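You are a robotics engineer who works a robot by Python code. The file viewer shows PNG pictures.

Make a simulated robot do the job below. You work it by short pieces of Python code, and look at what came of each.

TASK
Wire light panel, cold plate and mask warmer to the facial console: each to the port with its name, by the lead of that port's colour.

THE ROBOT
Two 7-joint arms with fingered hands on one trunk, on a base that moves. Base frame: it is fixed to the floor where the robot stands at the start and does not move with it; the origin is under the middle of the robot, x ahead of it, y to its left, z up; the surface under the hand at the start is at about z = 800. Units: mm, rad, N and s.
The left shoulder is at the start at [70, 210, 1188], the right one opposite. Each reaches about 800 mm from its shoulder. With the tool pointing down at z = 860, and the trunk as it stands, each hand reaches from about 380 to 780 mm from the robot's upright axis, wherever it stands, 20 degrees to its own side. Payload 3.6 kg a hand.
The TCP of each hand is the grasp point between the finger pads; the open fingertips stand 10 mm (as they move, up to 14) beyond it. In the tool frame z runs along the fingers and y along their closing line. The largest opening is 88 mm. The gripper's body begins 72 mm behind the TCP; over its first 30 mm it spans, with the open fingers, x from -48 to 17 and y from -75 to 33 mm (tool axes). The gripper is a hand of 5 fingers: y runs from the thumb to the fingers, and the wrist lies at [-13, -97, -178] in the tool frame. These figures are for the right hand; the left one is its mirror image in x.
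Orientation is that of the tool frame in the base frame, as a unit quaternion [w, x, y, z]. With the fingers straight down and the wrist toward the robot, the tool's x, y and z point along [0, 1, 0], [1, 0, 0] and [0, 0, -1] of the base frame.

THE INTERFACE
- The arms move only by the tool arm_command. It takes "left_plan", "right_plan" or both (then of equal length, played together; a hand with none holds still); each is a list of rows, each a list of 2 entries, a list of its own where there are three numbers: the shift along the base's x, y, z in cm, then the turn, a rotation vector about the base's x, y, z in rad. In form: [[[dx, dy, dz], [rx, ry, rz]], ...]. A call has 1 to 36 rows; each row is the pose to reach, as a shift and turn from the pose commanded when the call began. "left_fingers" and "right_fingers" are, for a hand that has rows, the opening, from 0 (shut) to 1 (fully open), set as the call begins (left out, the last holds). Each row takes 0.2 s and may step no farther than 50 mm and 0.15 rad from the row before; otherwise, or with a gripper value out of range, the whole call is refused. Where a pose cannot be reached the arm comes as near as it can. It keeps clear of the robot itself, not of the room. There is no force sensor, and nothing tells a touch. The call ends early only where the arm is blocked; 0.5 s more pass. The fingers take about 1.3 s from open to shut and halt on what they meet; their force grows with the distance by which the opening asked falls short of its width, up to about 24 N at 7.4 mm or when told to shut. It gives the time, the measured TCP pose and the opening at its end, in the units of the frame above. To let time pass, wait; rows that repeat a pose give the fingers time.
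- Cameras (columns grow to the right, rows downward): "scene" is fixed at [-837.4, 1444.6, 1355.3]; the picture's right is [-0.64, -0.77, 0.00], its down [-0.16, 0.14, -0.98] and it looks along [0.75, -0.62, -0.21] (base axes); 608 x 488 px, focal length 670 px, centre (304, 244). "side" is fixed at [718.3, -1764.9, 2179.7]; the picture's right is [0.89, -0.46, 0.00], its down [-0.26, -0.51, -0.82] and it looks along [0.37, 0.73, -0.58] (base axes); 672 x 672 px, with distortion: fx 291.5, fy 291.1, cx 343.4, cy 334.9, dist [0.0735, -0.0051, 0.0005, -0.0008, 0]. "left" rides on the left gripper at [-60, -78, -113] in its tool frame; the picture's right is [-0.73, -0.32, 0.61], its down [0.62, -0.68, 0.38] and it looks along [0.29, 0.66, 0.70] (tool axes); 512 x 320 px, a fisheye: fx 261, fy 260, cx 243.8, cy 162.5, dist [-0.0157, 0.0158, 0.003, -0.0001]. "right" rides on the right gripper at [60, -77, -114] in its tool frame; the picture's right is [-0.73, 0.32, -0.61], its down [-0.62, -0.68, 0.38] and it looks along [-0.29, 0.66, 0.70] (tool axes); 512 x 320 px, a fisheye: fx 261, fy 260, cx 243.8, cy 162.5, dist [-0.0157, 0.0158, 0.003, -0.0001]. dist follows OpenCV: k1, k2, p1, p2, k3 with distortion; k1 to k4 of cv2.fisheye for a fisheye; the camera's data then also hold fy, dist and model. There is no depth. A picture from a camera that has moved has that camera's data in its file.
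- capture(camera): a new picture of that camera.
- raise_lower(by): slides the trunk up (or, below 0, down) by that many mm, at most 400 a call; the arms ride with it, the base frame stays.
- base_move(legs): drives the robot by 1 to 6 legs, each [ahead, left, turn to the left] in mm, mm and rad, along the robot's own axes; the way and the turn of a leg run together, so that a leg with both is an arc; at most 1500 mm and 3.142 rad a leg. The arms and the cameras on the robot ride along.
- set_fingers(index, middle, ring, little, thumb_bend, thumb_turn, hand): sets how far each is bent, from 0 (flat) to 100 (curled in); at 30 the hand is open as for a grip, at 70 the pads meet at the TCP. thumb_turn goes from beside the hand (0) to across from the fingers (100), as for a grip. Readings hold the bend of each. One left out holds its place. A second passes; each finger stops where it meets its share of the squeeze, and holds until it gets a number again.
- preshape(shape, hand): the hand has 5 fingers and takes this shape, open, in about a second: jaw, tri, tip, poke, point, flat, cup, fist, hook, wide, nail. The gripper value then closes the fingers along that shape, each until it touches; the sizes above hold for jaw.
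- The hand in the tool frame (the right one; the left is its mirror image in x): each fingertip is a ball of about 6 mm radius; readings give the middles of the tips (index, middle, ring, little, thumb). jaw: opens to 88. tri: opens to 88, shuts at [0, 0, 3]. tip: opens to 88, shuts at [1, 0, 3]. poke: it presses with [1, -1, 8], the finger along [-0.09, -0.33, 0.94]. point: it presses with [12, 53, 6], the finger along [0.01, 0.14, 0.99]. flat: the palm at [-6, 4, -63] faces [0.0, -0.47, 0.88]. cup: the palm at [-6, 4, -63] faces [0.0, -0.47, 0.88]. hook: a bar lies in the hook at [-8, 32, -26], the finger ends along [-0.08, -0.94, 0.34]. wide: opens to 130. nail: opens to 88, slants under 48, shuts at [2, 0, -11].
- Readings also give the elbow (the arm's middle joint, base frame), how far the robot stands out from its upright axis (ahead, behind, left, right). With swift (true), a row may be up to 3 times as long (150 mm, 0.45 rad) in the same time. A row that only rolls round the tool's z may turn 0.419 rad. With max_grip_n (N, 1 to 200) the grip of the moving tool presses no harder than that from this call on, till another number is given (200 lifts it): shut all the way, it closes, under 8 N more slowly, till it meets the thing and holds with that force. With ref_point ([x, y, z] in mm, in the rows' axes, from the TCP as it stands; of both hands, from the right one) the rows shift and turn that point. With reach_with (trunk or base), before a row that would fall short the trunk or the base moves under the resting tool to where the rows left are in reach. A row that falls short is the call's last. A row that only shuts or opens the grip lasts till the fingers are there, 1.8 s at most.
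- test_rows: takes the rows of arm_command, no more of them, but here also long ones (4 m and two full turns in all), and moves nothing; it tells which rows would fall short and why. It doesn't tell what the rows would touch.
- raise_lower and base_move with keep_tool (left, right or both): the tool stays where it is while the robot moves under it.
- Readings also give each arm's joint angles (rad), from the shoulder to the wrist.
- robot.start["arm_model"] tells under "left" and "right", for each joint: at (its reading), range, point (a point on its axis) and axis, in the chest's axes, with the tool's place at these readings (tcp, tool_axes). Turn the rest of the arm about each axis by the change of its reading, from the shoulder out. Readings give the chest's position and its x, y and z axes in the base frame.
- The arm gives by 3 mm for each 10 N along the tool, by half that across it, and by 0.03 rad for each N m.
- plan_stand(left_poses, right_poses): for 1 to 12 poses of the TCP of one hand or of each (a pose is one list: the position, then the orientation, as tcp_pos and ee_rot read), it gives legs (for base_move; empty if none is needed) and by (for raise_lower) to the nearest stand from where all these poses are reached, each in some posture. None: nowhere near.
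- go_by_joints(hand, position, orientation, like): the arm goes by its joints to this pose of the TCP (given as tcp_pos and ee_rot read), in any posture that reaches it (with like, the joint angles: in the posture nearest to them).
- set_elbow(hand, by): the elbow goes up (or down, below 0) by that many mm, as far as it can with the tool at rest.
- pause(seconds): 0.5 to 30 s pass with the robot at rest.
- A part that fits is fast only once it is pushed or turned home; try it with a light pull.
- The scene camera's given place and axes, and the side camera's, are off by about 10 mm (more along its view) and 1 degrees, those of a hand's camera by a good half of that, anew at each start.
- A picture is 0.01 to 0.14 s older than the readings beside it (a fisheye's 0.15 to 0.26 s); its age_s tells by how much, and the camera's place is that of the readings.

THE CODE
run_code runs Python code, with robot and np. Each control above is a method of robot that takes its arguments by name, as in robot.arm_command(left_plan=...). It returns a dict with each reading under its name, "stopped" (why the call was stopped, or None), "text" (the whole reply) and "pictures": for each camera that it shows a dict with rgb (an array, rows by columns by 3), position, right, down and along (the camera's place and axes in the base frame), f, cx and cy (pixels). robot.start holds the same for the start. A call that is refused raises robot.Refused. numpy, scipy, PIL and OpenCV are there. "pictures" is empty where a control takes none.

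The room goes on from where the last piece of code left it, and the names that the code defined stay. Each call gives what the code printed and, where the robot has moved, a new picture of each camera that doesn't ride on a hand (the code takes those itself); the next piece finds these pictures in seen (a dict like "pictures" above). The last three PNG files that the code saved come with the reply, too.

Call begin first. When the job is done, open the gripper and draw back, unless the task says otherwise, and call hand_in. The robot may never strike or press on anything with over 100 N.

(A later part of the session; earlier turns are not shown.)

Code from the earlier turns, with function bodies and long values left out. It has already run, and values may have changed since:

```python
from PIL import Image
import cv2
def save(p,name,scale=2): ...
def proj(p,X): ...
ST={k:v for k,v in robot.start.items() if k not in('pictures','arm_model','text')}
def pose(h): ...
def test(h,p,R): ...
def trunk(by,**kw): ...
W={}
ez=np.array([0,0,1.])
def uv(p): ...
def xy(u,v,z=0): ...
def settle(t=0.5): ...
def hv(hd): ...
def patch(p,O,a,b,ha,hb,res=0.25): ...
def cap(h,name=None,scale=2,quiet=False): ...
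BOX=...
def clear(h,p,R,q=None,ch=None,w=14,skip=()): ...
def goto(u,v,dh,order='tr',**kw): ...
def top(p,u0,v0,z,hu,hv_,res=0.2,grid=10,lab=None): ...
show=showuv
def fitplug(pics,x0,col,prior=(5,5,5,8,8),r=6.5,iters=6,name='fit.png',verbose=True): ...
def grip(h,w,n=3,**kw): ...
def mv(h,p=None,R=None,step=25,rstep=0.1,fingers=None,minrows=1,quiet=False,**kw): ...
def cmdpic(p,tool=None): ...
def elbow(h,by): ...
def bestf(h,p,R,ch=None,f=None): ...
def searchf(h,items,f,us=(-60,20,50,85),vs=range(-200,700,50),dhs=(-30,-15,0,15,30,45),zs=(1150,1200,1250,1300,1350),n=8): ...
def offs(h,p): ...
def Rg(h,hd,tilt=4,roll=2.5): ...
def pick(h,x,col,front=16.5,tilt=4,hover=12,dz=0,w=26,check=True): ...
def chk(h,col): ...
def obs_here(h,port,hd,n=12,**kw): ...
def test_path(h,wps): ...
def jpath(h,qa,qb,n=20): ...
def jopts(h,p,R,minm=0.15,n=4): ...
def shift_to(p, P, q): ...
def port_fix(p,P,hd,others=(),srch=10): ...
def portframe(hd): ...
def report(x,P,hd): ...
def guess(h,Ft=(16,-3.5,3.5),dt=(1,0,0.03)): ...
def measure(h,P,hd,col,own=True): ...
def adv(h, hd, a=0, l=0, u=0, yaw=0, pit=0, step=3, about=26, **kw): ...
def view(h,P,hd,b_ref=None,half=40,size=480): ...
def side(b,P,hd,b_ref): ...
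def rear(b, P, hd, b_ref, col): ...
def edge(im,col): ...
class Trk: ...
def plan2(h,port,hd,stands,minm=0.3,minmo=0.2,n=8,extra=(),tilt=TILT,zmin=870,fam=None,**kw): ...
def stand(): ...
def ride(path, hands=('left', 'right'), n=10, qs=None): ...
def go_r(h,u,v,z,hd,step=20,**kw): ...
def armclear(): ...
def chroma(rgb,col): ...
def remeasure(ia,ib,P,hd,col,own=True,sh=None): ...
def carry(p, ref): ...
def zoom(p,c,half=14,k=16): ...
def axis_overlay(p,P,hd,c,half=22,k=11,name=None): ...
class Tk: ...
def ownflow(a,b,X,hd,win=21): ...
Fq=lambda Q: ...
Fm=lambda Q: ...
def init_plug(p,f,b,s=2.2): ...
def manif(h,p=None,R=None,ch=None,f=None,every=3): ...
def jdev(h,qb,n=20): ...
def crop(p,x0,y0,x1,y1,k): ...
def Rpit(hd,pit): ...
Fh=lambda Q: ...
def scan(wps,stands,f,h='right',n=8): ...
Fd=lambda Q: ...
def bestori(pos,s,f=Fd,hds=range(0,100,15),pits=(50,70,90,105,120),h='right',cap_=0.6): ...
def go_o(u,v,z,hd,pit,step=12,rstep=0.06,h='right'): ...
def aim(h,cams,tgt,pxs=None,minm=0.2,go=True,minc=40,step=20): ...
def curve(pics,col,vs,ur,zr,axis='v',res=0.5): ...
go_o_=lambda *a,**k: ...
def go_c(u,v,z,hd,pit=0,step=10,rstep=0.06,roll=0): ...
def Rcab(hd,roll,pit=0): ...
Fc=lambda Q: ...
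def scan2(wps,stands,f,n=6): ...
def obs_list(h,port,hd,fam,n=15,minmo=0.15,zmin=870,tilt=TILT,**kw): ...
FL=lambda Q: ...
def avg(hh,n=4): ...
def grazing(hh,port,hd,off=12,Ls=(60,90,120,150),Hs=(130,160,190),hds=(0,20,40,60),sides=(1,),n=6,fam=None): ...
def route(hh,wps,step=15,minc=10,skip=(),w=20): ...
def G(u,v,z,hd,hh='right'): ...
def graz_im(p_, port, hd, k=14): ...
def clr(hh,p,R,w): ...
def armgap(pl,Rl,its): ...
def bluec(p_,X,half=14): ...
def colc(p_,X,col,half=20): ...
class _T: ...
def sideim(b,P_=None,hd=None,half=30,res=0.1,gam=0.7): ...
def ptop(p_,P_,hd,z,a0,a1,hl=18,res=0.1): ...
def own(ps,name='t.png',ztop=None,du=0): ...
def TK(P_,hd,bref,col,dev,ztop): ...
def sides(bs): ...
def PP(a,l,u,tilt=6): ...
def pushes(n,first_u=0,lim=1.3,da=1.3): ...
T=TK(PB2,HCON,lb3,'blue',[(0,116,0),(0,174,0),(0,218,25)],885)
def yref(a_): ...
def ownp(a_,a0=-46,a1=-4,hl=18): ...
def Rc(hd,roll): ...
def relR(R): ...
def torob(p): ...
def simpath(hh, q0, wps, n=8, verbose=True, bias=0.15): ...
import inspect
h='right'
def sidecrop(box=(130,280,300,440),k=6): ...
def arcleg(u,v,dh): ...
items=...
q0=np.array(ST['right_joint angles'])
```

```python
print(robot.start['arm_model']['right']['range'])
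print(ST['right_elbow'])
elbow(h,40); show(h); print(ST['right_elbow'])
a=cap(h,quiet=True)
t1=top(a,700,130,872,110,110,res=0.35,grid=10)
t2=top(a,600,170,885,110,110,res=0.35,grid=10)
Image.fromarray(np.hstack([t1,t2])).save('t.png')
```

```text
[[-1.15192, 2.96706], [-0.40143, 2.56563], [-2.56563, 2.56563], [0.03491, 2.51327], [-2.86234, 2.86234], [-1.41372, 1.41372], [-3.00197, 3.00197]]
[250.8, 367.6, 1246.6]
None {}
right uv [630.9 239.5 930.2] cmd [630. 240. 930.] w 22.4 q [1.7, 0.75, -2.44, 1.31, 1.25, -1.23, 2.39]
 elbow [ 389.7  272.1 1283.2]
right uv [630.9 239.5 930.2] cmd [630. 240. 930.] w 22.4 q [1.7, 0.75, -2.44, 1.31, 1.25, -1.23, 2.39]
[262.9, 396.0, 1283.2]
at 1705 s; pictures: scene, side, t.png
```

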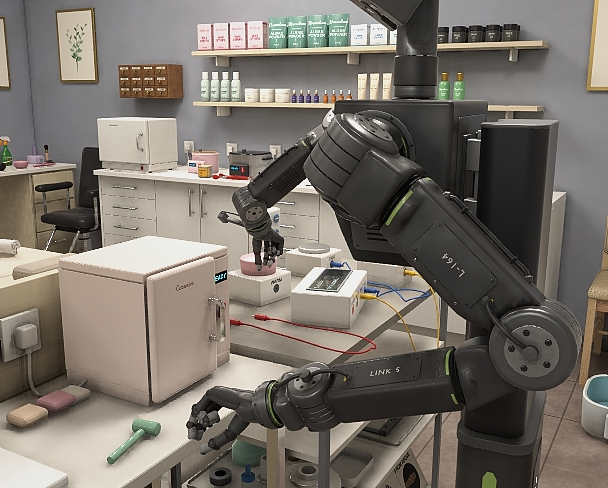

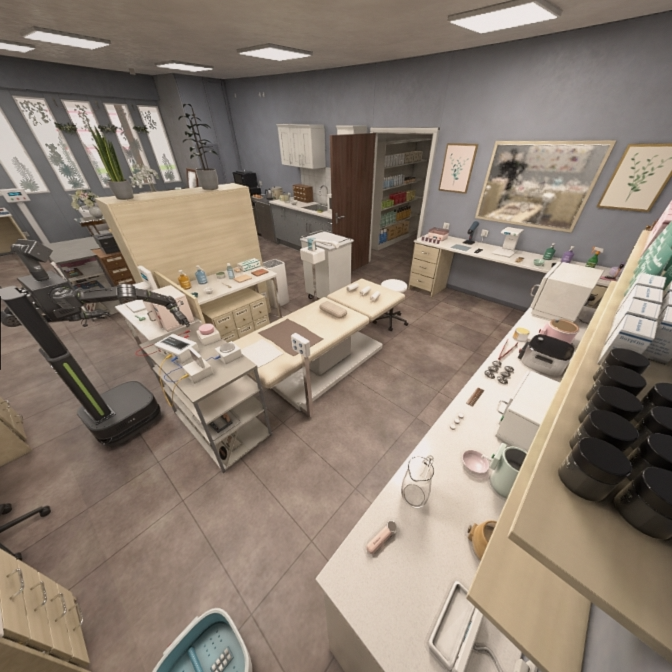

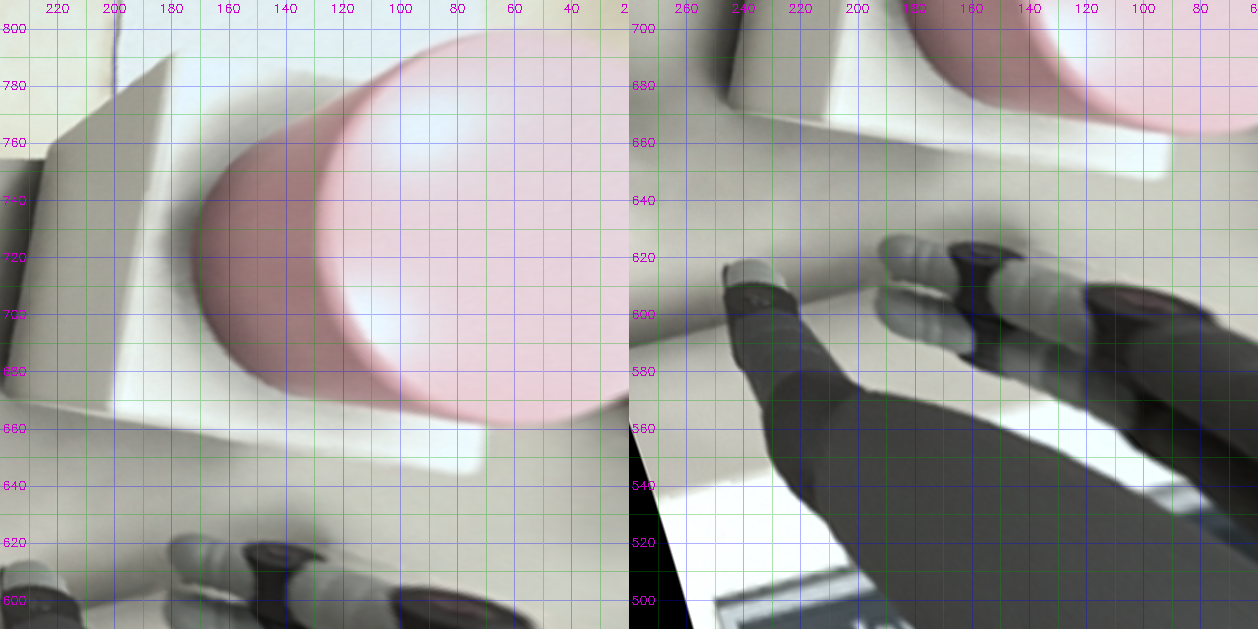

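```python
W['wPort']=xy(655,137,840); HW=21.5-9.7
dW=hv(HW); lW=np.cross(ez,dW)
def WP(a,l,u,tilt=6,P=None): 
    P=W['wPort'] if P is None else P
    return P+dW*a+lW*l+ez*u, Rg(h,HW,tilt=tilt)
for a_ in (-22,-16,-8,0):
    print(a_,clear(h,*WP(a_,0,22),w=0))
grip(h,0,n=6,max_grip_n=10)
print(test_path(h,[WP(-20,40,90),WP(-20,0,70),WP(-20,0,22),WP(15,0,22)]))
mv(h,*WP(-20,40,90),step=12); mv(h,*WP(-20,0,70),step=10)
a=cap(h,'r.png'); show(h)
```

```text
-22 [(7.0, 'console', 23), (7.0, 'warm', 0), (20.0, 'pot', 16)]
-16 [(1.0, 'warm', 0), (12.0, 'console', 23), (14.0, 'pot', 16)]
-8 [(-7.0, 'warm', 0), (6.0, 'pot', 16), (19.0, 'console', 23)]
0 [(-15.0, 'warm', 0), (-2.0, 'pot', 16), (26.0, 'console', 23)]
grip 0.2 [71.0, 72.0, 100.0, 100.0, 72.0, 100.0] [7.7, 0.6, 3.0] [-7.5, 1.0, 2.7] [0.4, -2.5, 0.7]
right hand would fall short: row 4 (row 4: the arm is stretched; short by 10.0 mm and 0.0 rad; the last pose is in reach with the trunk moved by -50.0 mm; with reach_with the robot looks for a place from which the rows are in reach)
right uv [641.8 181.2 930.9] cmd [642.  179.8 930. ] w 0.2 q [1.6, 0.78, -2.33, 1.05, 1.3, -1.25, 2.31]
right uv [636.2 142.5 910.1] cmd [635.3 140.4 910. ] w 0.2 q [1.47, 0.81, -2.22, 0.92, 1.25, -1.18, 2.22]
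pic 797 right [ 571.8  457.3 1017.9]
right uv [636.2 142.5 910.1] cmd [635.3 140.4 910. ] w 0.2 q [1.47, 0.81, -2.22, 0.92, 1.25, -1.18, 2.22]
at 1711 s; pictures: scene, side, r.png
```

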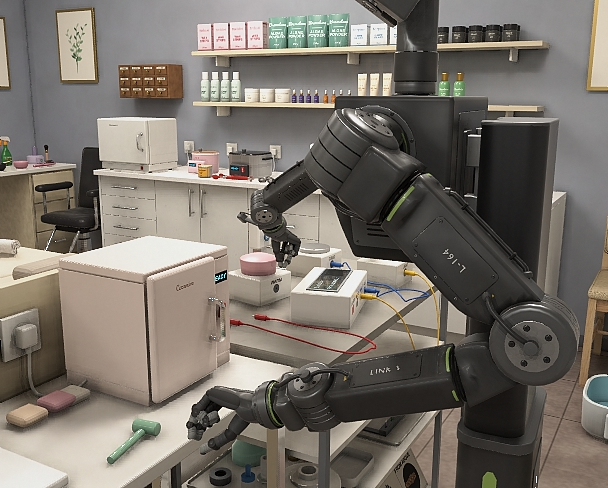

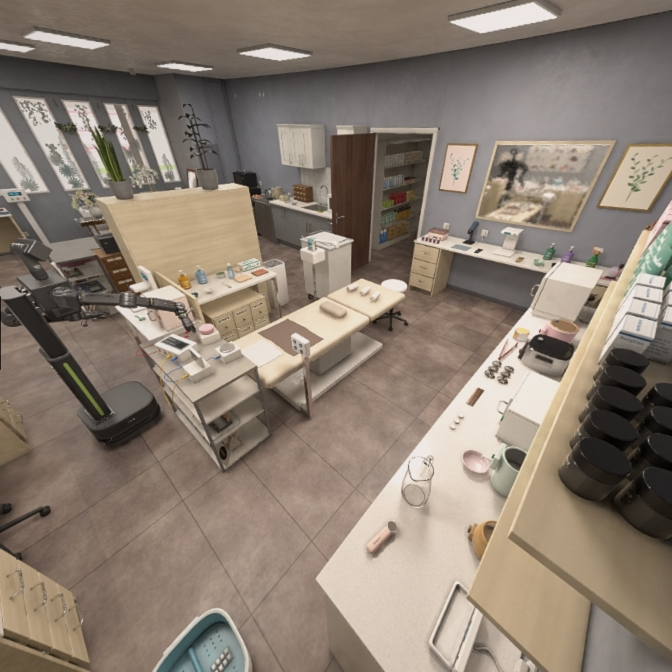

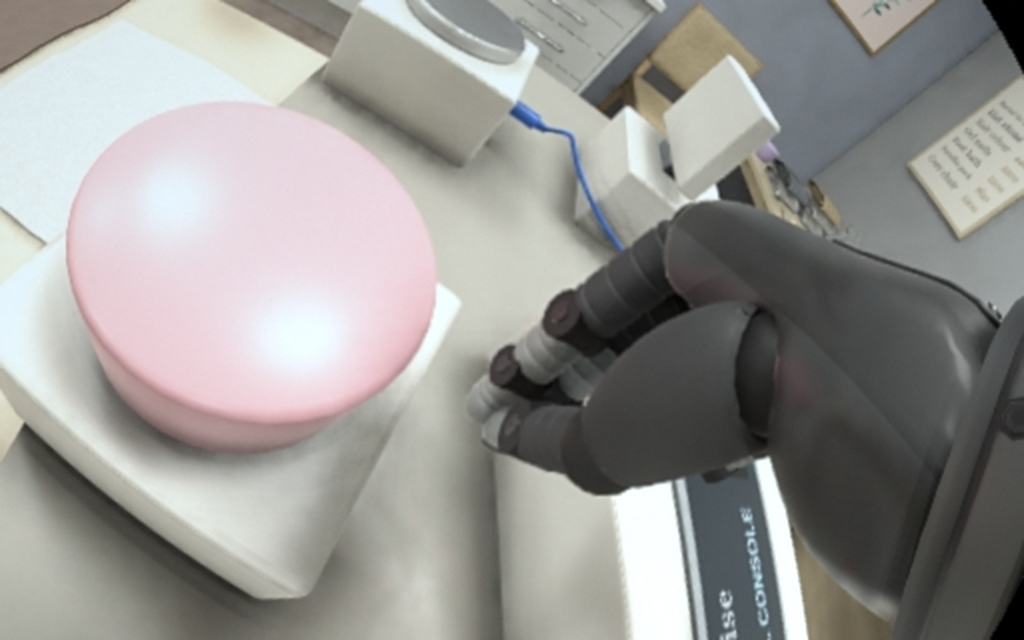

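```python
mv(h,*WP(-20,0,100),step=10)
goto(60,632,4,keep_tool='right')
print(stand()); show(h)
print(test_path(h,[WP(-20,0,70),WP(-20,0,22),WP(12,0,22),WP(5,0,2)]))
for it in [(xy(611,282,810),Rg(h,22)),(xy(611,282,860),Rg(h,22)),WP(-18,0,4),WP(0,0,4)]:
    print(bestf(h,*it,f=Fm))
```

```text
right uv [637.4 141.  940. ] cmd [635.3 140.4 940. ] w 0.2 q [1.54, 0.85, -2.22, 0.99, 1.22, -1.24, 2.21]
base None [-172.5, 611.9, 0.446]
 at uv [ 63.8 632.5] dh 4.053917662834717
[  63.8  632.5    4.1 1278. ]
right uv [638.6 141.1 938.9] cmd None w 0.2 q [1.58, 0.89, -2.22, 1.14, 1.18, -1.3, 2.31]
every row is in reach
(np.float64(0.219928760475679), array([ 1.4,  0.6, -2.3,  1.2,  1.1, -1.2,  2.6]))
(np.float64(0.16900685314007058), array([ 1.5,  0.6, -2.4,  1.4,  1.2, -1.2,  2.6]))
(np.float64(0.31858917062321535), array([ 1.3,  0.7, -2.2,  0.8,  1.3, -1.1,  2.3]))
(np.float64(0.3304907781497173), array([ 1.2,  0.6, -2.2,  0.6,  1.3, -1.1,  2.2]))
at 1713 s; pictures: scene, side
```

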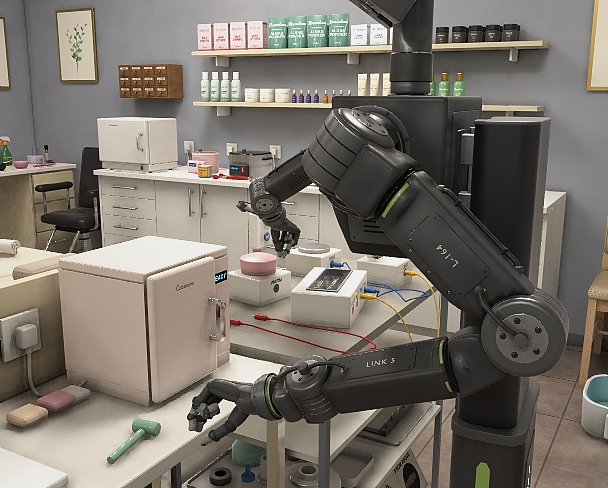

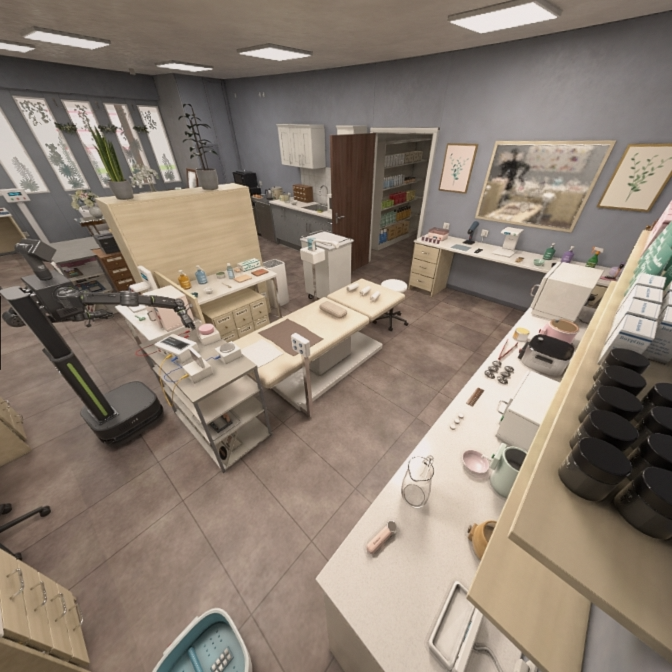

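```python
mv(h,*WP(-20,0,60),step=10); mv(h,*WP(-20,0,23),step=5); show(h)
ims=[]
def wl():
    a=cap(h,quiet=True); ims.append(top(a,680,170,872,45,60,res=0.3,grid=10)); p,R=pose(h)
    print('a',round((p-W['wPort'])@dW,1),'l',round((p-W['wPort'])@lW,1),'z',round(p[2],1))
wl()
for a_ in (-10,-4,2):
    mv(h,*WP(a_,0,23),step=1.5); wl()
Image.fromarray(np.vstack([np.hstack(ims[:2]),np.hstack(ims[2:])])).save('t.png')
```

```text
right uv [633.8 140.2 899.9] cmd [635.3 140.4 900. ] w 0.2 q [1.47, 0.85, -2.2, 1.07, 1.17, -1.23, 2.33]
right uv [633.7 140.8 862.9] cmd [635.3 140.4 863. ] w 0.2 q [1.36, 0.79, -2.18, 0.94, 1.18, -1.16, 2.33]
right uv [633.7 140.8 862.9] cmd [635.3 140.4 863. ] w 0.2 q [1.36, 0.79, -2.18, 0.94, 1.18, -1.16, 2.33]
a -21.6 l 0.2 z 862.9
right uv [642.9 138.7 863.2] cmd [645.1 138.7 863. ] w 0.2 q [1.34, 0.76, -2.16, 0.86, 1.21, -1.15, 2.28]
a -12.2 l -0.3 z 863.2
right uv [648.  138.  863.7] cmd [651.1 137.7 863. ] w 0.2 q [1.32, 0.73, -2.15, 0.8, 1.22, -1.14, 2.25]
a -7.1 l -0.2 z 863.7
right uv [654.3 136.5 864.1] cmd [657.  136.7 863. ] w 0.2 q [1.3, 0.7, -2.13, 0.73, 1.24, -1.14, 2.21]
a -0.6 l -0.6 z 864.1
at 1721 s; pictures: scene, side, t.png
```

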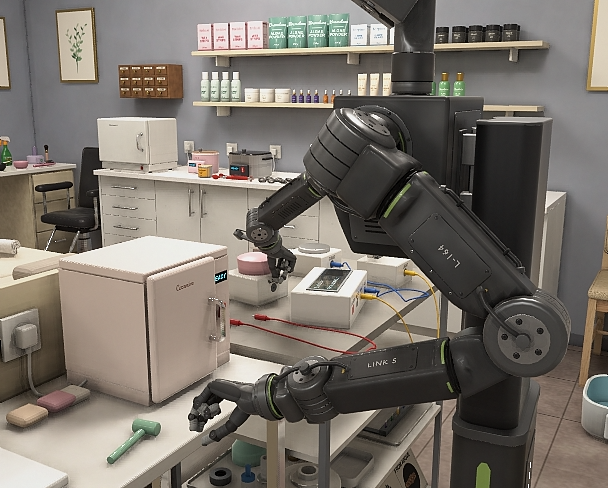

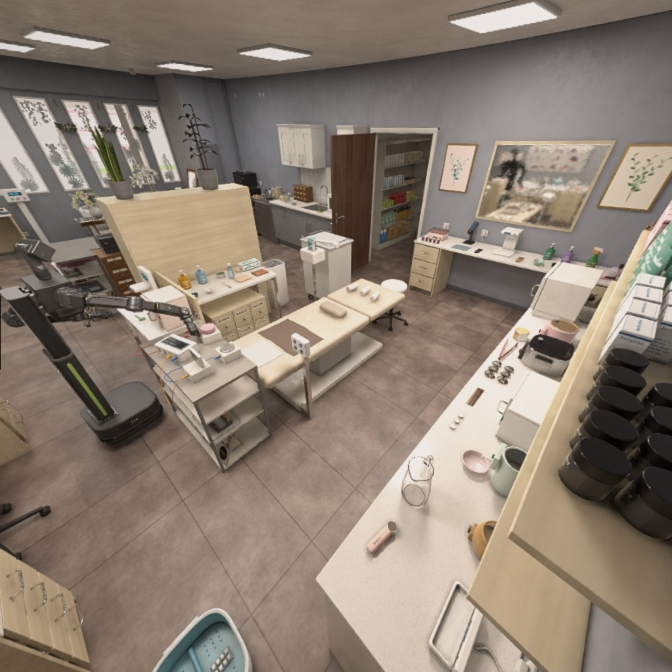

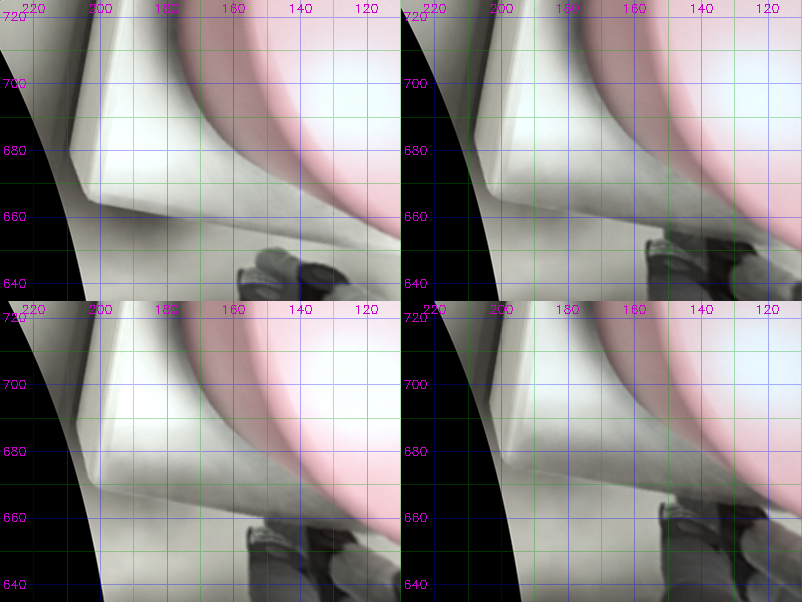

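```python
mv(h,*WP(6,0,23),step=1.5); ims=[]; wl()
mv(h,*WP(-8,0,23),step=3); mv(h,*WP(-10,0,75),step=8)
print(test_path(h,[WP(-45,0,80),WP(-70,-10,80)]), clear(h,*WP(-45,0,80),w=0), clear(h,*WP(-70,-10,80),w=0))
mv(h,*WP(-45,0,80),step=8); a1=avg(h)
mv(h,*WP(-70,-10,80),step=8); a2=avg(h)
save(a2,'r.png')
Image.fromarray(np.hstack([top(x,710,135,872,70,90,res=0.3,grid=10) for x in (a1,a2)])).save('t.png')
```

```text
right uv [657.1 134.7 864.3] cmd [660.9 136.  863. ] w 0.2 q [1.29, 0.69, -2.12, 0.69, 1.25, -1.13, 2.18]
a 2.5 l -1.9 z 864.3
right uv [647.1 137.9 862.7] cmd [647.1 138.3 863. ] w 0.2 q [1.34, 0.74, -2.18, 0.83, 1.23, -1.13, 2.27]
right uv [645.6 138.8 914.9] cmd [645.1 138.7 915. ] w 0.2 q [1.48, 0.85, -2.18, 1.03, 1.18, -1.25, 2.29]
every row is in reach [(37.0, 'console', 8), (44.0, 'pot', 0), (52.0, 'warm', 0)] [(25.0, 'console', 8), (70.0, 'warm', 0), (71.0, 'pot', 0)]
right uv [609.5 143.7 918. ] cmd [610.6 144.6 920. ] w 0.2 q [1.59, 0.95, -2.28, 1.28, 1.13, -1.27, 2.42]
right uv [583.3 139.5 918.7] cmd [584.3 138.9 920. ] w 0.2 q [1.62, 1.04, -2.29, 1.41, 1.08, -1.3, 2.46]
at 1728 s; pictures: scene, side, r.png, t.png
```

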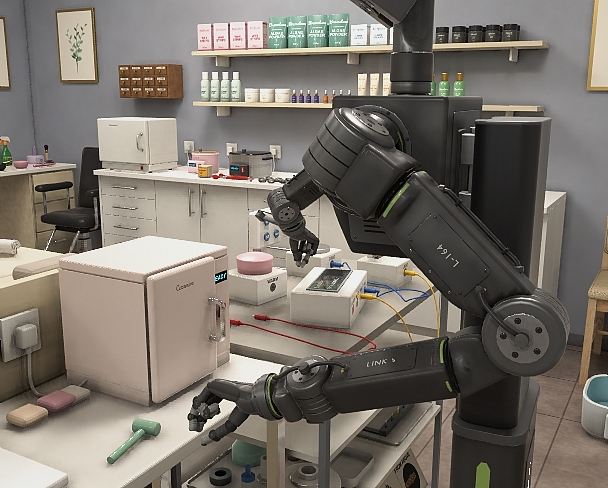

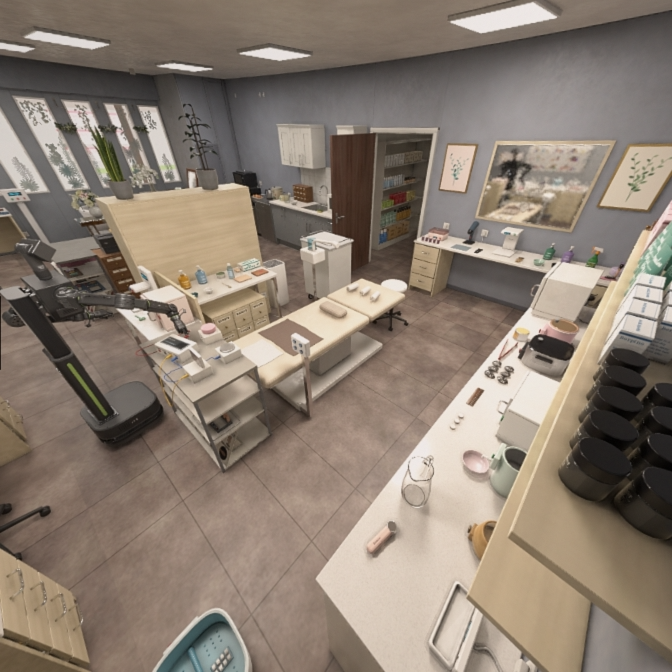

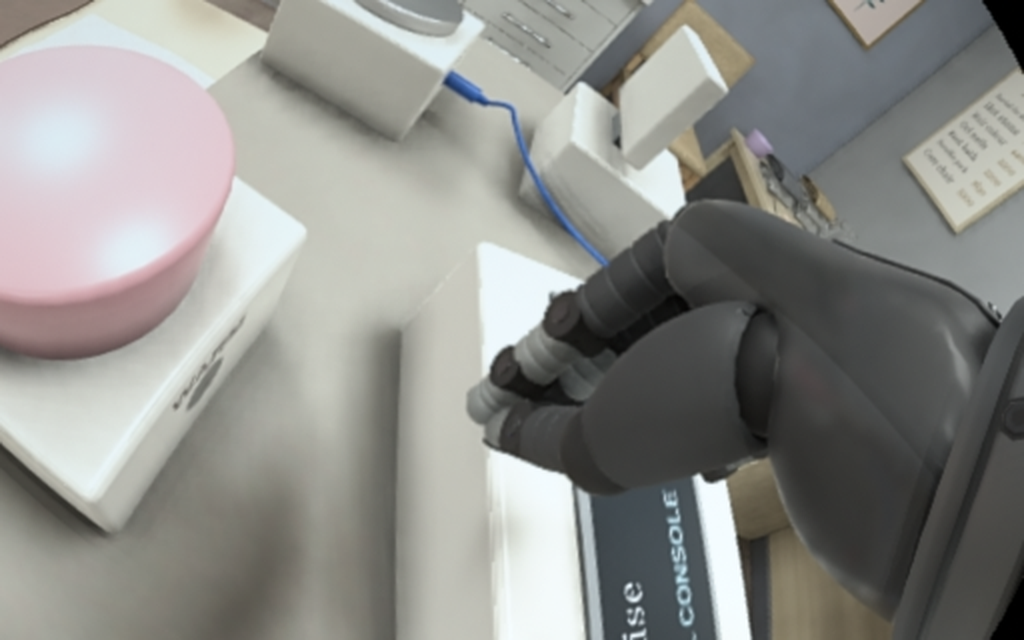

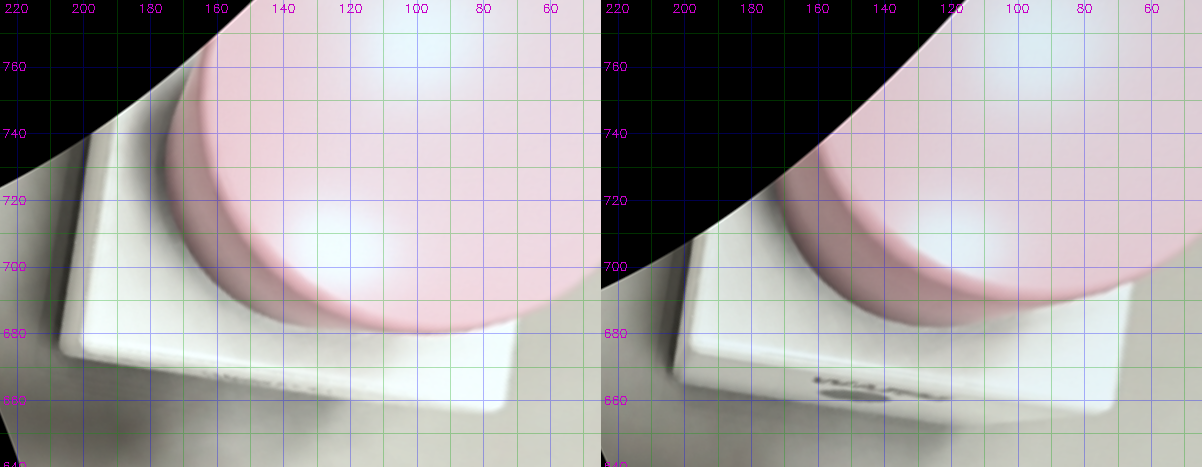

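```python
W['wPort']=xy(667,135.5,840); HW=21.5-9.0
dW=hv(HW); lW=np.cross(ez,dW)
BOX['warm']=[731,125.3,65,65,872,-9.0]; BOX['pot']=[731,125.3,50,50,920,0]
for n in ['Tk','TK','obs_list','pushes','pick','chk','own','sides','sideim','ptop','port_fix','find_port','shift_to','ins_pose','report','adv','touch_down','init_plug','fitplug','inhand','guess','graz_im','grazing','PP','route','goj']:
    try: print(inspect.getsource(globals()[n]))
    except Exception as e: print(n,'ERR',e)
```

```text
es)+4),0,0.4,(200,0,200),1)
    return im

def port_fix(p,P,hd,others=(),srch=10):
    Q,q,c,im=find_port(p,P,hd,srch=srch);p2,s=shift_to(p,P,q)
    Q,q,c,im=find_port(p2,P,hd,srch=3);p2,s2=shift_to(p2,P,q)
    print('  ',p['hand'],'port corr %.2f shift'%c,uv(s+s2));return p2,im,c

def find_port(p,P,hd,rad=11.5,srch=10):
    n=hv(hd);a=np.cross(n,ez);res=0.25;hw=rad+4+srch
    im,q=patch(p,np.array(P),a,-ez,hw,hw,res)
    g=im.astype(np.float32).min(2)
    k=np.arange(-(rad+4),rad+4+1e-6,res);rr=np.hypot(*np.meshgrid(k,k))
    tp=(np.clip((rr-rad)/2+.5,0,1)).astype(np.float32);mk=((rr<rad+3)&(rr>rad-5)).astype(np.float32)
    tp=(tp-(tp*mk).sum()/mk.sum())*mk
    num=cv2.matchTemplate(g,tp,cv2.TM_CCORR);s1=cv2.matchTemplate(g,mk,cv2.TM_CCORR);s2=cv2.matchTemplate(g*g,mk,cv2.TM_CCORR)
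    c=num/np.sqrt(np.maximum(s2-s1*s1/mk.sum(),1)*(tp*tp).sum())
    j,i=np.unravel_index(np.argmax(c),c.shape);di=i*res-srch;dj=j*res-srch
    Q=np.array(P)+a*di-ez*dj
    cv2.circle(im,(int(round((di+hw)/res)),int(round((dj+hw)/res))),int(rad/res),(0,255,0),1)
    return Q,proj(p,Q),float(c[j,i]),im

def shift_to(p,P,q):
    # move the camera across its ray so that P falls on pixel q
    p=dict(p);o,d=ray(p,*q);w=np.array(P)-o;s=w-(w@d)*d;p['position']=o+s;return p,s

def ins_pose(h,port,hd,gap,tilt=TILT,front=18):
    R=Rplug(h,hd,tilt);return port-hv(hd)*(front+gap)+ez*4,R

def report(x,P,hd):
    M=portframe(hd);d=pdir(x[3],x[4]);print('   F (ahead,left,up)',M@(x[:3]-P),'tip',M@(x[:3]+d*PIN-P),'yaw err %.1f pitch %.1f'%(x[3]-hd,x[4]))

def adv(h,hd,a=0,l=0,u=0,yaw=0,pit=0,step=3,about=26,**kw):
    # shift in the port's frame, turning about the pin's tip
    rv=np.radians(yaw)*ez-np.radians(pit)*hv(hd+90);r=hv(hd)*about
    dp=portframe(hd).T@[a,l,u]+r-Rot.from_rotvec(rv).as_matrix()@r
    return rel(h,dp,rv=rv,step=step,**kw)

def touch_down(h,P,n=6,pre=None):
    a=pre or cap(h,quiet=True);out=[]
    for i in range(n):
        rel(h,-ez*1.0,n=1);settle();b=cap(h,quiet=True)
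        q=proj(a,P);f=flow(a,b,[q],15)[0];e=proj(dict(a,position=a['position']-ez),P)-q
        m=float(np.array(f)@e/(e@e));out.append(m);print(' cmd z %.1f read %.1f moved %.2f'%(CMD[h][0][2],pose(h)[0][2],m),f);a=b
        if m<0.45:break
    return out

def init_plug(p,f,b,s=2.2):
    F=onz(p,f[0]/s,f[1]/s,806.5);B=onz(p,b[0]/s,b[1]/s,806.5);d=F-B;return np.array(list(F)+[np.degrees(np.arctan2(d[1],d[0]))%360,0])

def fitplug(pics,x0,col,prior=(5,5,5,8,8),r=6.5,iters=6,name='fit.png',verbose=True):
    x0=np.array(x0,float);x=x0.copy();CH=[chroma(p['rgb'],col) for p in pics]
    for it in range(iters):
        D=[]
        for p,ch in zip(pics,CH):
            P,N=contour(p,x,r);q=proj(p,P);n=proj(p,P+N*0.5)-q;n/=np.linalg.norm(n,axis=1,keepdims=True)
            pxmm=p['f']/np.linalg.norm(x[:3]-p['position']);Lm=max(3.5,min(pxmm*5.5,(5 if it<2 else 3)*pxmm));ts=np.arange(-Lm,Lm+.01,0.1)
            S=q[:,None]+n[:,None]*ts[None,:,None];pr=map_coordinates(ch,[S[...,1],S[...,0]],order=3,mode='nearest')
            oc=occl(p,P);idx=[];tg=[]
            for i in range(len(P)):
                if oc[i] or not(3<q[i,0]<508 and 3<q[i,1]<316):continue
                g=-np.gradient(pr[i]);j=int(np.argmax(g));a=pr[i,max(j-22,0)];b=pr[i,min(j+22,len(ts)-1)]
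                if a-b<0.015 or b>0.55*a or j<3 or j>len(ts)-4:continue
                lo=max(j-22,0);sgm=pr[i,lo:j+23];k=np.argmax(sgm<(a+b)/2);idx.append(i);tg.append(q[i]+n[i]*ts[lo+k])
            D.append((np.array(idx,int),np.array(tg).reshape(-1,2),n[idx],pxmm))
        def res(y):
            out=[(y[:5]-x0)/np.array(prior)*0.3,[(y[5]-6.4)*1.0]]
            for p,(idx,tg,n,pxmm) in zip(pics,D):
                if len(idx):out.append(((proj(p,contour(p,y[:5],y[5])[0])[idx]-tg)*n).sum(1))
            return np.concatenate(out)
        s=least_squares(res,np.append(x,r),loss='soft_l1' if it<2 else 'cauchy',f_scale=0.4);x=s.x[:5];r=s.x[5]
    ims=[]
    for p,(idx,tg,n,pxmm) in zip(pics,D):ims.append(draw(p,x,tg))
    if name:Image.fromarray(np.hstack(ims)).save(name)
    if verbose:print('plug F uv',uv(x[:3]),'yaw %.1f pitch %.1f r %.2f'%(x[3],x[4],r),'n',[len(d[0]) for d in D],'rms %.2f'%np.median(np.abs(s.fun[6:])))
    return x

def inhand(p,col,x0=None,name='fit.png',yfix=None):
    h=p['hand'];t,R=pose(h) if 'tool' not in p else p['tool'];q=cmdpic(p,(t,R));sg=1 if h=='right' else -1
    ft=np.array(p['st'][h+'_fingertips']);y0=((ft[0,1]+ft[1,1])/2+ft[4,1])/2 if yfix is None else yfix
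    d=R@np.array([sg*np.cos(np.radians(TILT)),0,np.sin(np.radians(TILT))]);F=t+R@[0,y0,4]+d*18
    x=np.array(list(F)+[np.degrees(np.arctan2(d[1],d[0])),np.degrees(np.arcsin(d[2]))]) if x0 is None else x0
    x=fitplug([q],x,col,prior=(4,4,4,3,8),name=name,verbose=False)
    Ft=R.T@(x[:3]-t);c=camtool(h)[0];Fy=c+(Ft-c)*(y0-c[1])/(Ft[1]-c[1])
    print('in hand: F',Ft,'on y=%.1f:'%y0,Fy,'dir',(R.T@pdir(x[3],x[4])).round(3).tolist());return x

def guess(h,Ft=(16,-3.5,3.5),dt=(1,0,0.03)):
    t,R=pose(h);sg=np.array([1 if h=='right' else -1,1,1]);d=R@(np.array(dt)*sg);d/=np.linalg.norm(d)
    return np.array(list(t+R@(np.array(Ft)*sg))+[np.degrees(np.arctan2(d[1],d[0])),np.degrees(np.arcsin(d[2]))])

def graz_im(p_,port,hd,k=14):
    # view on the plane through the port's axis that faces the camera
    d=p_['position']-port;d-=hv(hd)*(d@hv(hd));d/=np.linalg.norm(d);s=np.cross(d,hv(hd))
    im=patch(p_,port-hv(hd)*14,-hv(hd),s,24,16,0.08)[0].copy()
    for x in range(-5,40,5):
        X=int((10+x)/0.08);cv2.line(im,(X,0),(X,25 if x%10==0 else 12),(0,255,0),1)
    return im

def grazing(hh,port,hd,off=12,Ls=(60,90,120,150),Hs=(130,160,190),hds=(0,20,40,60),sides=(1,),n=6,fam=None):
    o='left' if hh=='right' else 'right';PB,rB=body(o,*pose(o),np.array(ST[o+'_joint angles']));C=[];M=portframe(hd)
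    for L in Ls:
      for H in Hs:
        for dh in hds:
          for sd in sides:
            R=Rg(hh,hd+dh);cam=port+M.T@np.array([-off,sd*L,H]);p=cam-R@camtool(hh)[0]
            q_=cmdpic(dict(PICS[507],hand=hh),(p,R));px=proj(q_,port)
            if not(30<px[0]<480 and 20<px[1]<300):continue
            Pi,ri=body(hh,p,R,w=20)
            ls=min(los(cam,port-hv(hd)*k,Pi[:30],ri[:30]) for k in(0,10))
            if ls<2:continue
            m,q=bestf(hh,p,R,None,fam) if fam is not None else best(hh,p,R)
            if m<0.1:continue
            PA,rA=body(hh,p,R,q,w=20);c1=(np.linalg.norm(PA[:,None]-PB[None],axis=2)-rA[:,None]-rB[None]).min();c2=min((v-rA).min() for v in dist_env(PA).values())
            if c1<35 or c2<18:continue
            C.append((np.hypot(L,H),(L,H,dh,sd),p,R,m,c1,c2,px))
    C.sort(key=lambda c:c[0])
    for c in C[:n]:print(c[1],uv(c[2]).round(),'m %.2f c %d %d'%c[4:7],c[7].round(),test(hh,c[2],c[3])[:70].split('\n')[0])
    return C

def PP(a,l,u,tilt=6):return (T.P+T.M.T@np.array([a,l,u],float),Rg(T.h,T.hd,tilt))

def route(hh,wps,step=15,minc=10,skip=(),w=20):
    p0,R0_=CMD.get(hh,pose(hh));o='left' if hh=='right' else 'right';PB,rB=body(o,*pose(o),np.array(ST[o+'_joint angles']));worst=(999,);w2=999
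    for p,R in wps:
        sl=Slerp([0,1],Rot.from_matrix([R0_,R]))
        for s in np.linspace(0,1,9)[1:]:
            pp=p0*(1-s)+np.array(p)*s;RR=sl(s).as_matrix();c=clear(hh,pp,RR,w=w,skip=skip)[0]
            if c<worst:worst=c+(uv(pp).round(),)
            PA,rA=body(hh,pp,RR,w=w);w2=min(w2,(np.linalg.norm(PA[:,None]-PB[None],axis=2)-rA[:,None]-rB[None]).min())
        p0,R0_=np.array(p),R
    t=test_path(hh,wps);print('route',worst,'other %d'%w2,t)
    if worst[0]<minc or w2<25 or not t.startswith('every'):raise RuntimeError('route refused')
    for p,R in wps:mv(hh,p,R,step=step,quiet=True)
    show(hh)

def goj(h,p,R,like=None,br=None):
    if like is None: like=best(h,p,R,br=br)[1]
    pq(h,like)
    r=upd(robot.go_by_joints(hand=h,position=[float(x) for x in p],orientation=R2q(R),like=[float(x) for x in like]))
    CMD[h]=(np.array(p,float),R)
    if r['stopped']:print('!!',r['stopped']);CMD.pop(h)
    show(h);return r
at 1728 s; pictures: none, as the robot has not moved
```

```python
print(T.P, T.hd, [ (T.M@(d-T.P)).round() for d in T.dev], T.ztop)
OB=obs_list(h,W['wPort'],HW,Fm,n=12,Ds=(220,260,300,350,400),als=(50,60,70,78),els=(10,18,26))
```

```text
[394.5 194.2 840. ] 35.8 [array([ -0., 116.,   0.]), array([  0., 174.,   0.]), array([ -0., 218.,  25.])] 885
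ins m 0.33 [ 1.3  0.7 -2.2  0.8  1.3 -1.1  2.2]
rejected [15, 19, 2581, 290]
0 -0.29 (1, 400, 50, 10, 100, (420, 170)) [480. 333. 958.] [464. 473. 909.] [0.7, -0.1, -1.6, 1.1, 0.1, 0.2, -1.2] m 0.27 clear 106 42 turn 2.1
1 -0.30 (1, 400, 50, 10, 80, (340, 80)) [553. 368. 967.] [464. 473. 909.] [0.7, -0.2, -1.6, 1.1, 1.8, 0.4, -2.6] m 0.23 clear 84 44 turn 1.6
2 -0.31 (1, 400, 50, 18, 80, (420, 170)) [ 516.  327. 1009.] [471. 462. 964.] [0.9, -0.1, -1.6, 1.2, 0.8, 0.1, -1.3] m 0.25 clear 48 34 turn 1.8
3 -0.32 (1, 400, 50, 10, 120, (420, 170)) [460. 326. 935.] [464. 473. 909.] [0.7, -0.2, -1.6, 1.1, -0.7, 0.1, -0.7] m 0.25 clear 126 42 turn 2.4
4 -0.34 (1, 400, 50, 10, 100, (340, 80)) [529. 353. 970.] [464. 473. 909.] [0.7, -0.2, -1.5, 1.1, -1.6, -0.4, 0.3] m 0.21 clear 81 45 turn 1.8
5 -0.34 (1, 400, 50, 18, 100, (420, 170)) [490. 317. 994.] [471. 462. 964.] [0.8, -0.2, -1.5, 1.2, -1.6, 0.1, 0.7] m 0.24 clear 66 41 turn 2.1
6 -0.36 (1, 400, 50, 18, 80, (340, 80)) [ 564.  351. 1002.] [471. 462. 964.] [0.8, -0.2, -1.5, 1.2, -0.6, -0.4, -0.1] m 0.19 clear 45 44 turn 1.6
7 -0.37 (1, 400, 50, 18, 120, (420, 170)) [469. 312. 971.] [471. 462. 964.] [0.8, -0.2, -1.5, 1.2, -2.0, 0.2, 0.7] m 0.22 clear 89 39 turn 2.4
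8 -0.37 (1, 400, 50, 10, 120, (340, 80)) [504. 339. 963.] [464. 473. 909.] [0.6, -0.2, -1.6, 1.0, -1.8, -0.4, 0.2] m 0.19 clear 92 44 turn 2.1
9 -0.38 (1, 400, 50, 26, 220, (340, 80)) [469. 331. 918.] [ 482.  444. 1015.] [0.8, -0.2, -1.6, 1.1, -2.5, 0.3, -0.5] m 0.24 clear 137 41 turn 2.5
10 -0.38 (1, 400, 50, 18, 100, (340, 80)) [ 539.  335. 1005.] [471. 462. 964.] [0.8, -0.2, -1.5, 1.2, 2.4, 0.4, 2.8] m 0.18 clear 46 43 turn 1.9
11 -0.39 (1, 400, 50, 18, 140, (420, 170)) [454. 314. 943.] [471. 462. 964.] [0.7, -0.2, -1.5, 1.2, -2.2, 0.4, 0.6] m 0.22 clear 115 38 turn 2.7
at 1728 s; pictures: none, as the robot has not moved
```

```python
Rv=Rg(h,HW+35,tilt=6)
for cand in [(xy(560,150,935),Rg(h,HW+30,tilt=6)),(xy(545,140,930),Rg(h,HW+45,tilt=6)),(xy(570,120,930),Rg(h,HW+45,tilt=6))]:
    q_=cmdpic(a2,cand); print(uv(cand[0]),proj(q_,W['wPort']).round(),[proj(q_,W['wPort']+lW*s+32*ez).round() for s in (65,-65)],clear(h,*cand,w=0),test(h,*cand)[:60])
```

```text
[560. 150. 935.] [130. 142.] [array([ 64., 141.]), array([197., 109.])] [(40.0, 'console', 8), (106.0, 'pot', 0), (109.0, 'warm', 0)] every row is in reach
right fingertips at the last pose, as 
[545. 140. 930.] [144. 124.] [array([ 80., 101.]), array([214., 107.])] [(35.0, 'console', 8), (116.0, 'pot', 4), (118.0, 'warm', 0)] every row is in reach
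right fingertips at the last pose, as 
[570. 120. 930.] [132. 149.] [array([ 61., 130.]), array([209., 129.])] [(35.0, 'console', 8), (92.0, 'pot', 4), (94.0, 'warm', 0)] every row is in reach
right fingertips at the last pose, as
at 1728 s; pictures: scene, side
```

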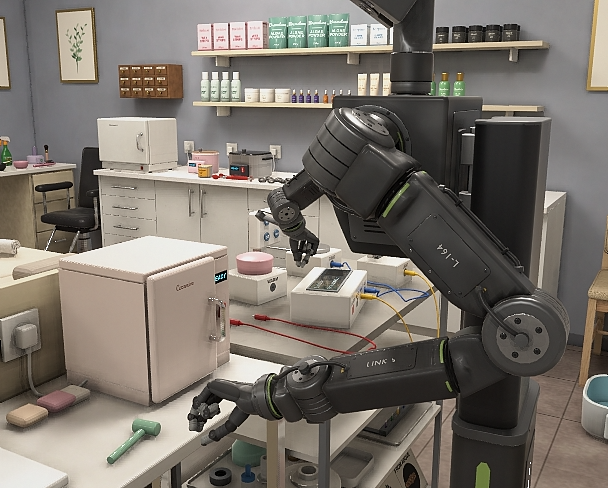

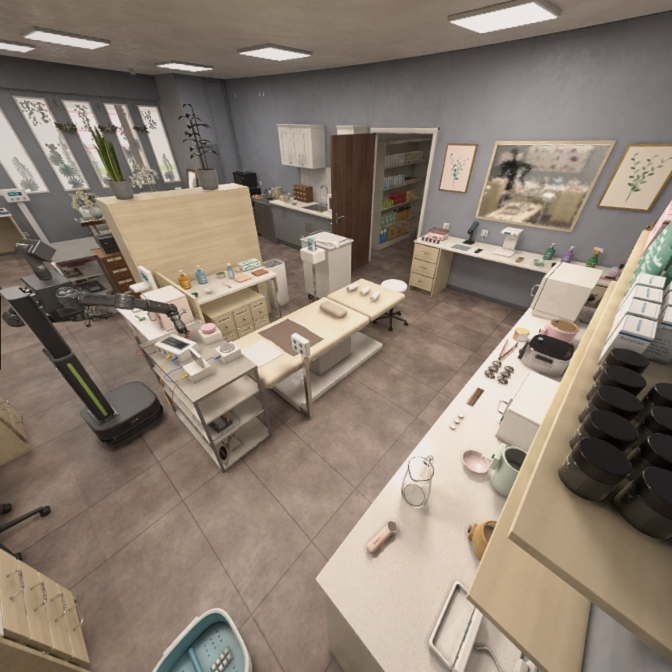

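```python
mv(h,xy(545,140,930),Rg(h,HW+45,tilt=6),step=10)
settle(); f1=avg(h)
def faceim(p_,P,hd,hw=75,hh=45,res=0.15):
    im=patch(p_,P,-hv(hd+90),-ez,hw,hh,res)[0].copy()
    for l_ in (-65,0,65):
        c=int((hw-l_)/res); cv2.line(im,(c,0),(c,im.shape[0]),(0,255,0),1)
    for z_ in (32,0,-40):
        r=int((hh-z_)/res); cv2.line(im,(0,r),(im.shape[1],r),(0,255,0),1)
    return im
Image.fromarray(faceim(f1,W['wPort'],HW)).save('t.png')
save(f1,'r.png')
def scn(n=6):
    ps=[robot.capture(camera='scene')['pictures']['scene'] for _ in range(n)]
    p=dict(ps[0]); p['rgb']=np.mean([x['rgb'].astype(np.float32) for x in ps],0); return p
S0=scn()
Image.fromarray(S0['rgb'][255:310,235:305].astype(np.uint8)).resize((980,770),Image.BICUBIC).save('s.png')
```

```text
right uv [543.6 138.9 931.4] cmd [545. 140. 930.] w 0.2 q [1.64, 1.48, -2.23, 1.8, 0.58, -0.94, 1.91]
at 1731 s; pictures: scene, side, t.png, r.png, s.png
```

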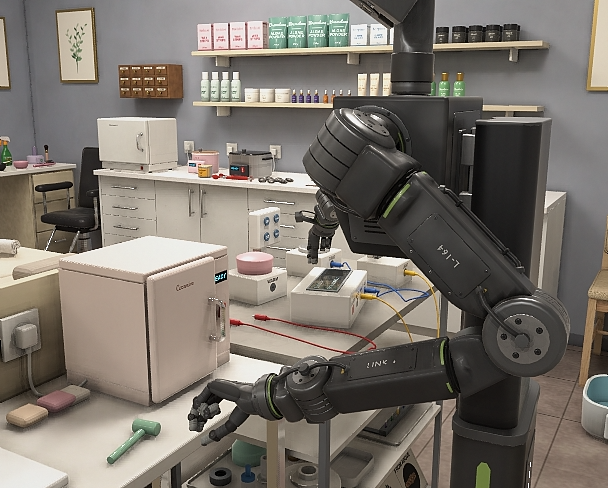

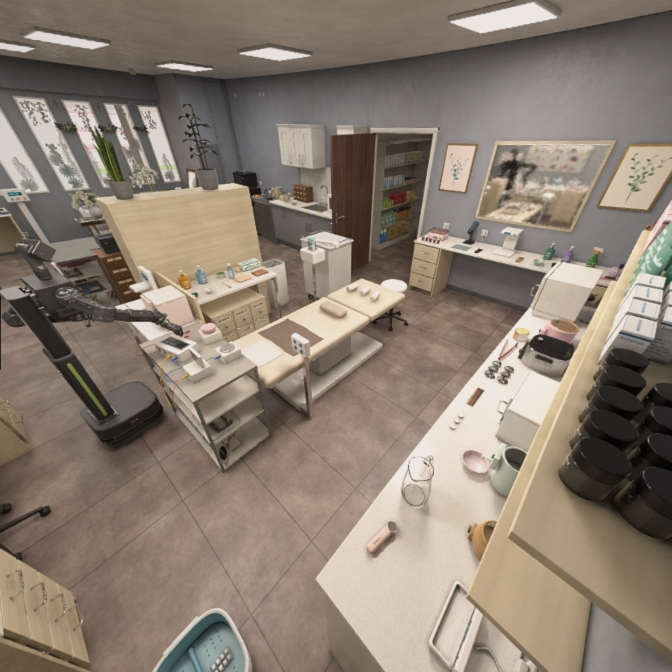

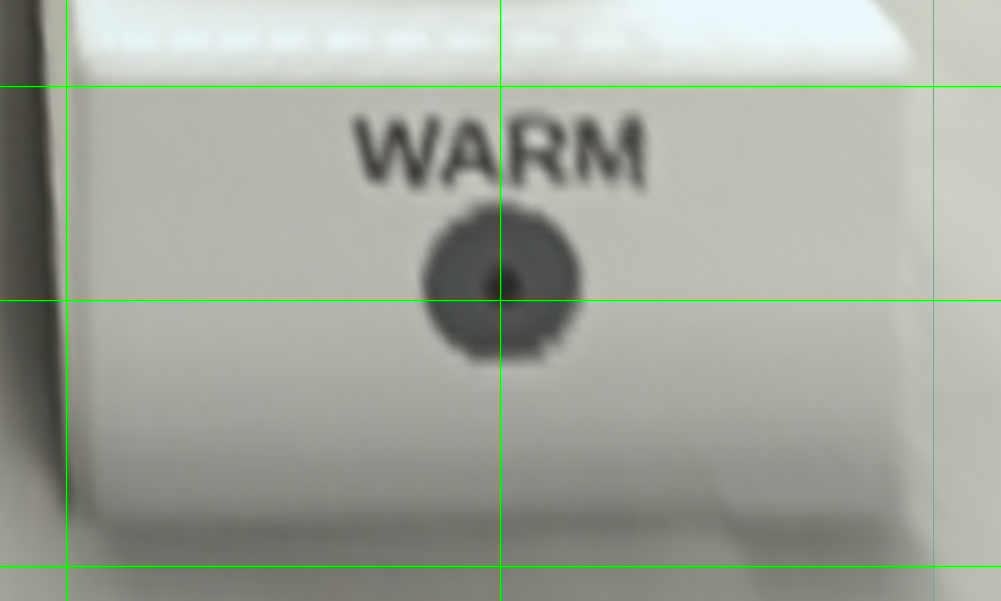

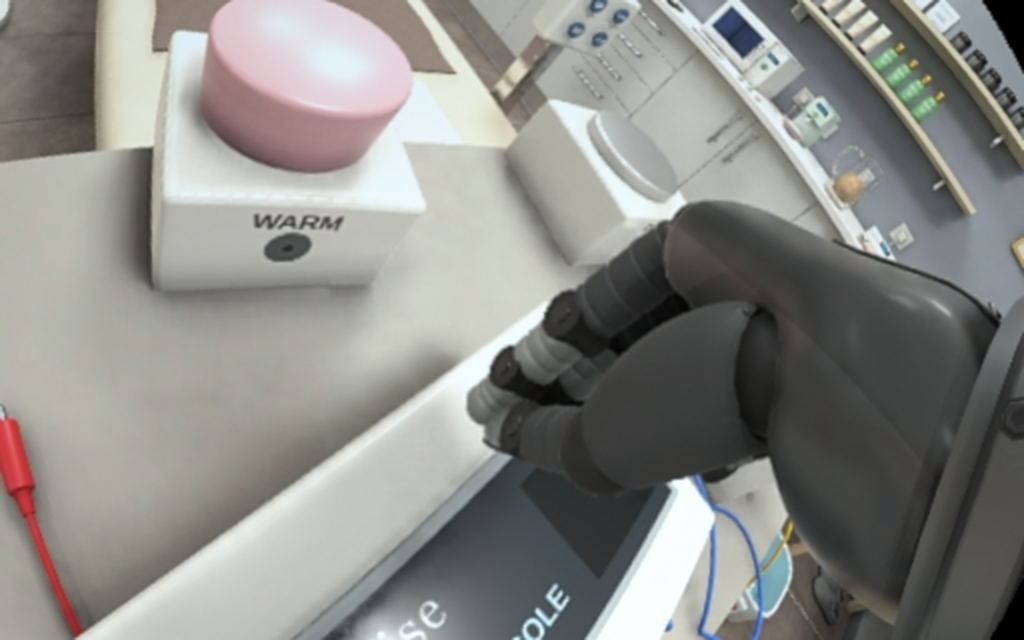

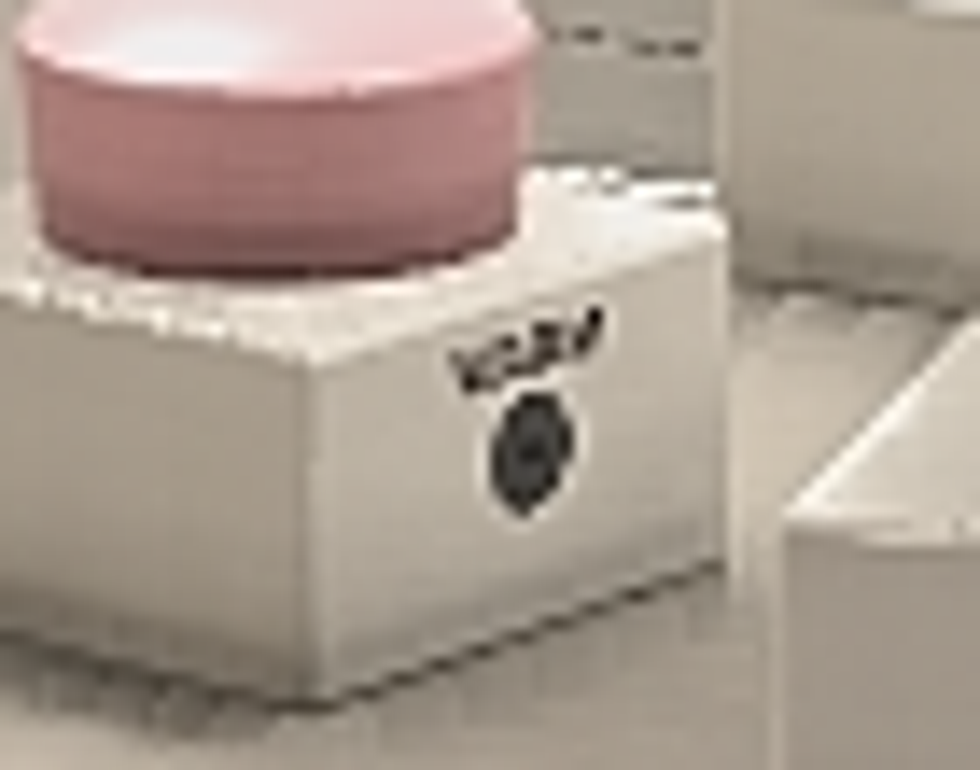

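```python
grip(h,25,n=4)
route(h,[G(610,240,925,30),G(611,282,890,24.5),G(611,282,845,24.5)],step=12)
settle(); a=cap(h,quiet=True); save(a,'r.png',2.2)
x0=np.array(list(xy(629,283,806.5))+[24.5,0])
xA=fitplug([a],x0,'red',prior=(8,8,.01,10,.01))
```

```text
grip 24.0 [59.0, 59.0, 95.0, 96.0, 59.0, 100.0] [8.0, 18.0, 3.0] [-7.8, 18.4, 3.2] [-0.5, -19.6, 2.4]
route (20.0, 'console', 23, array([611., 282., 845.])) other 510 every row is in reach
right uv [610.  281.  844.1] cmd [611. 282. 845.] w 24.0 q [1.35, 0.74, -2.12, 1.34, 0.97, -1.34, 2.56]
plug F uv [624.6 285.8 806.5] yaw 24.7 pitch 0.0 r 6.72 n [30] rms 0.08
at 1738 s; pictures: scene, side, r.png, fit.png
```

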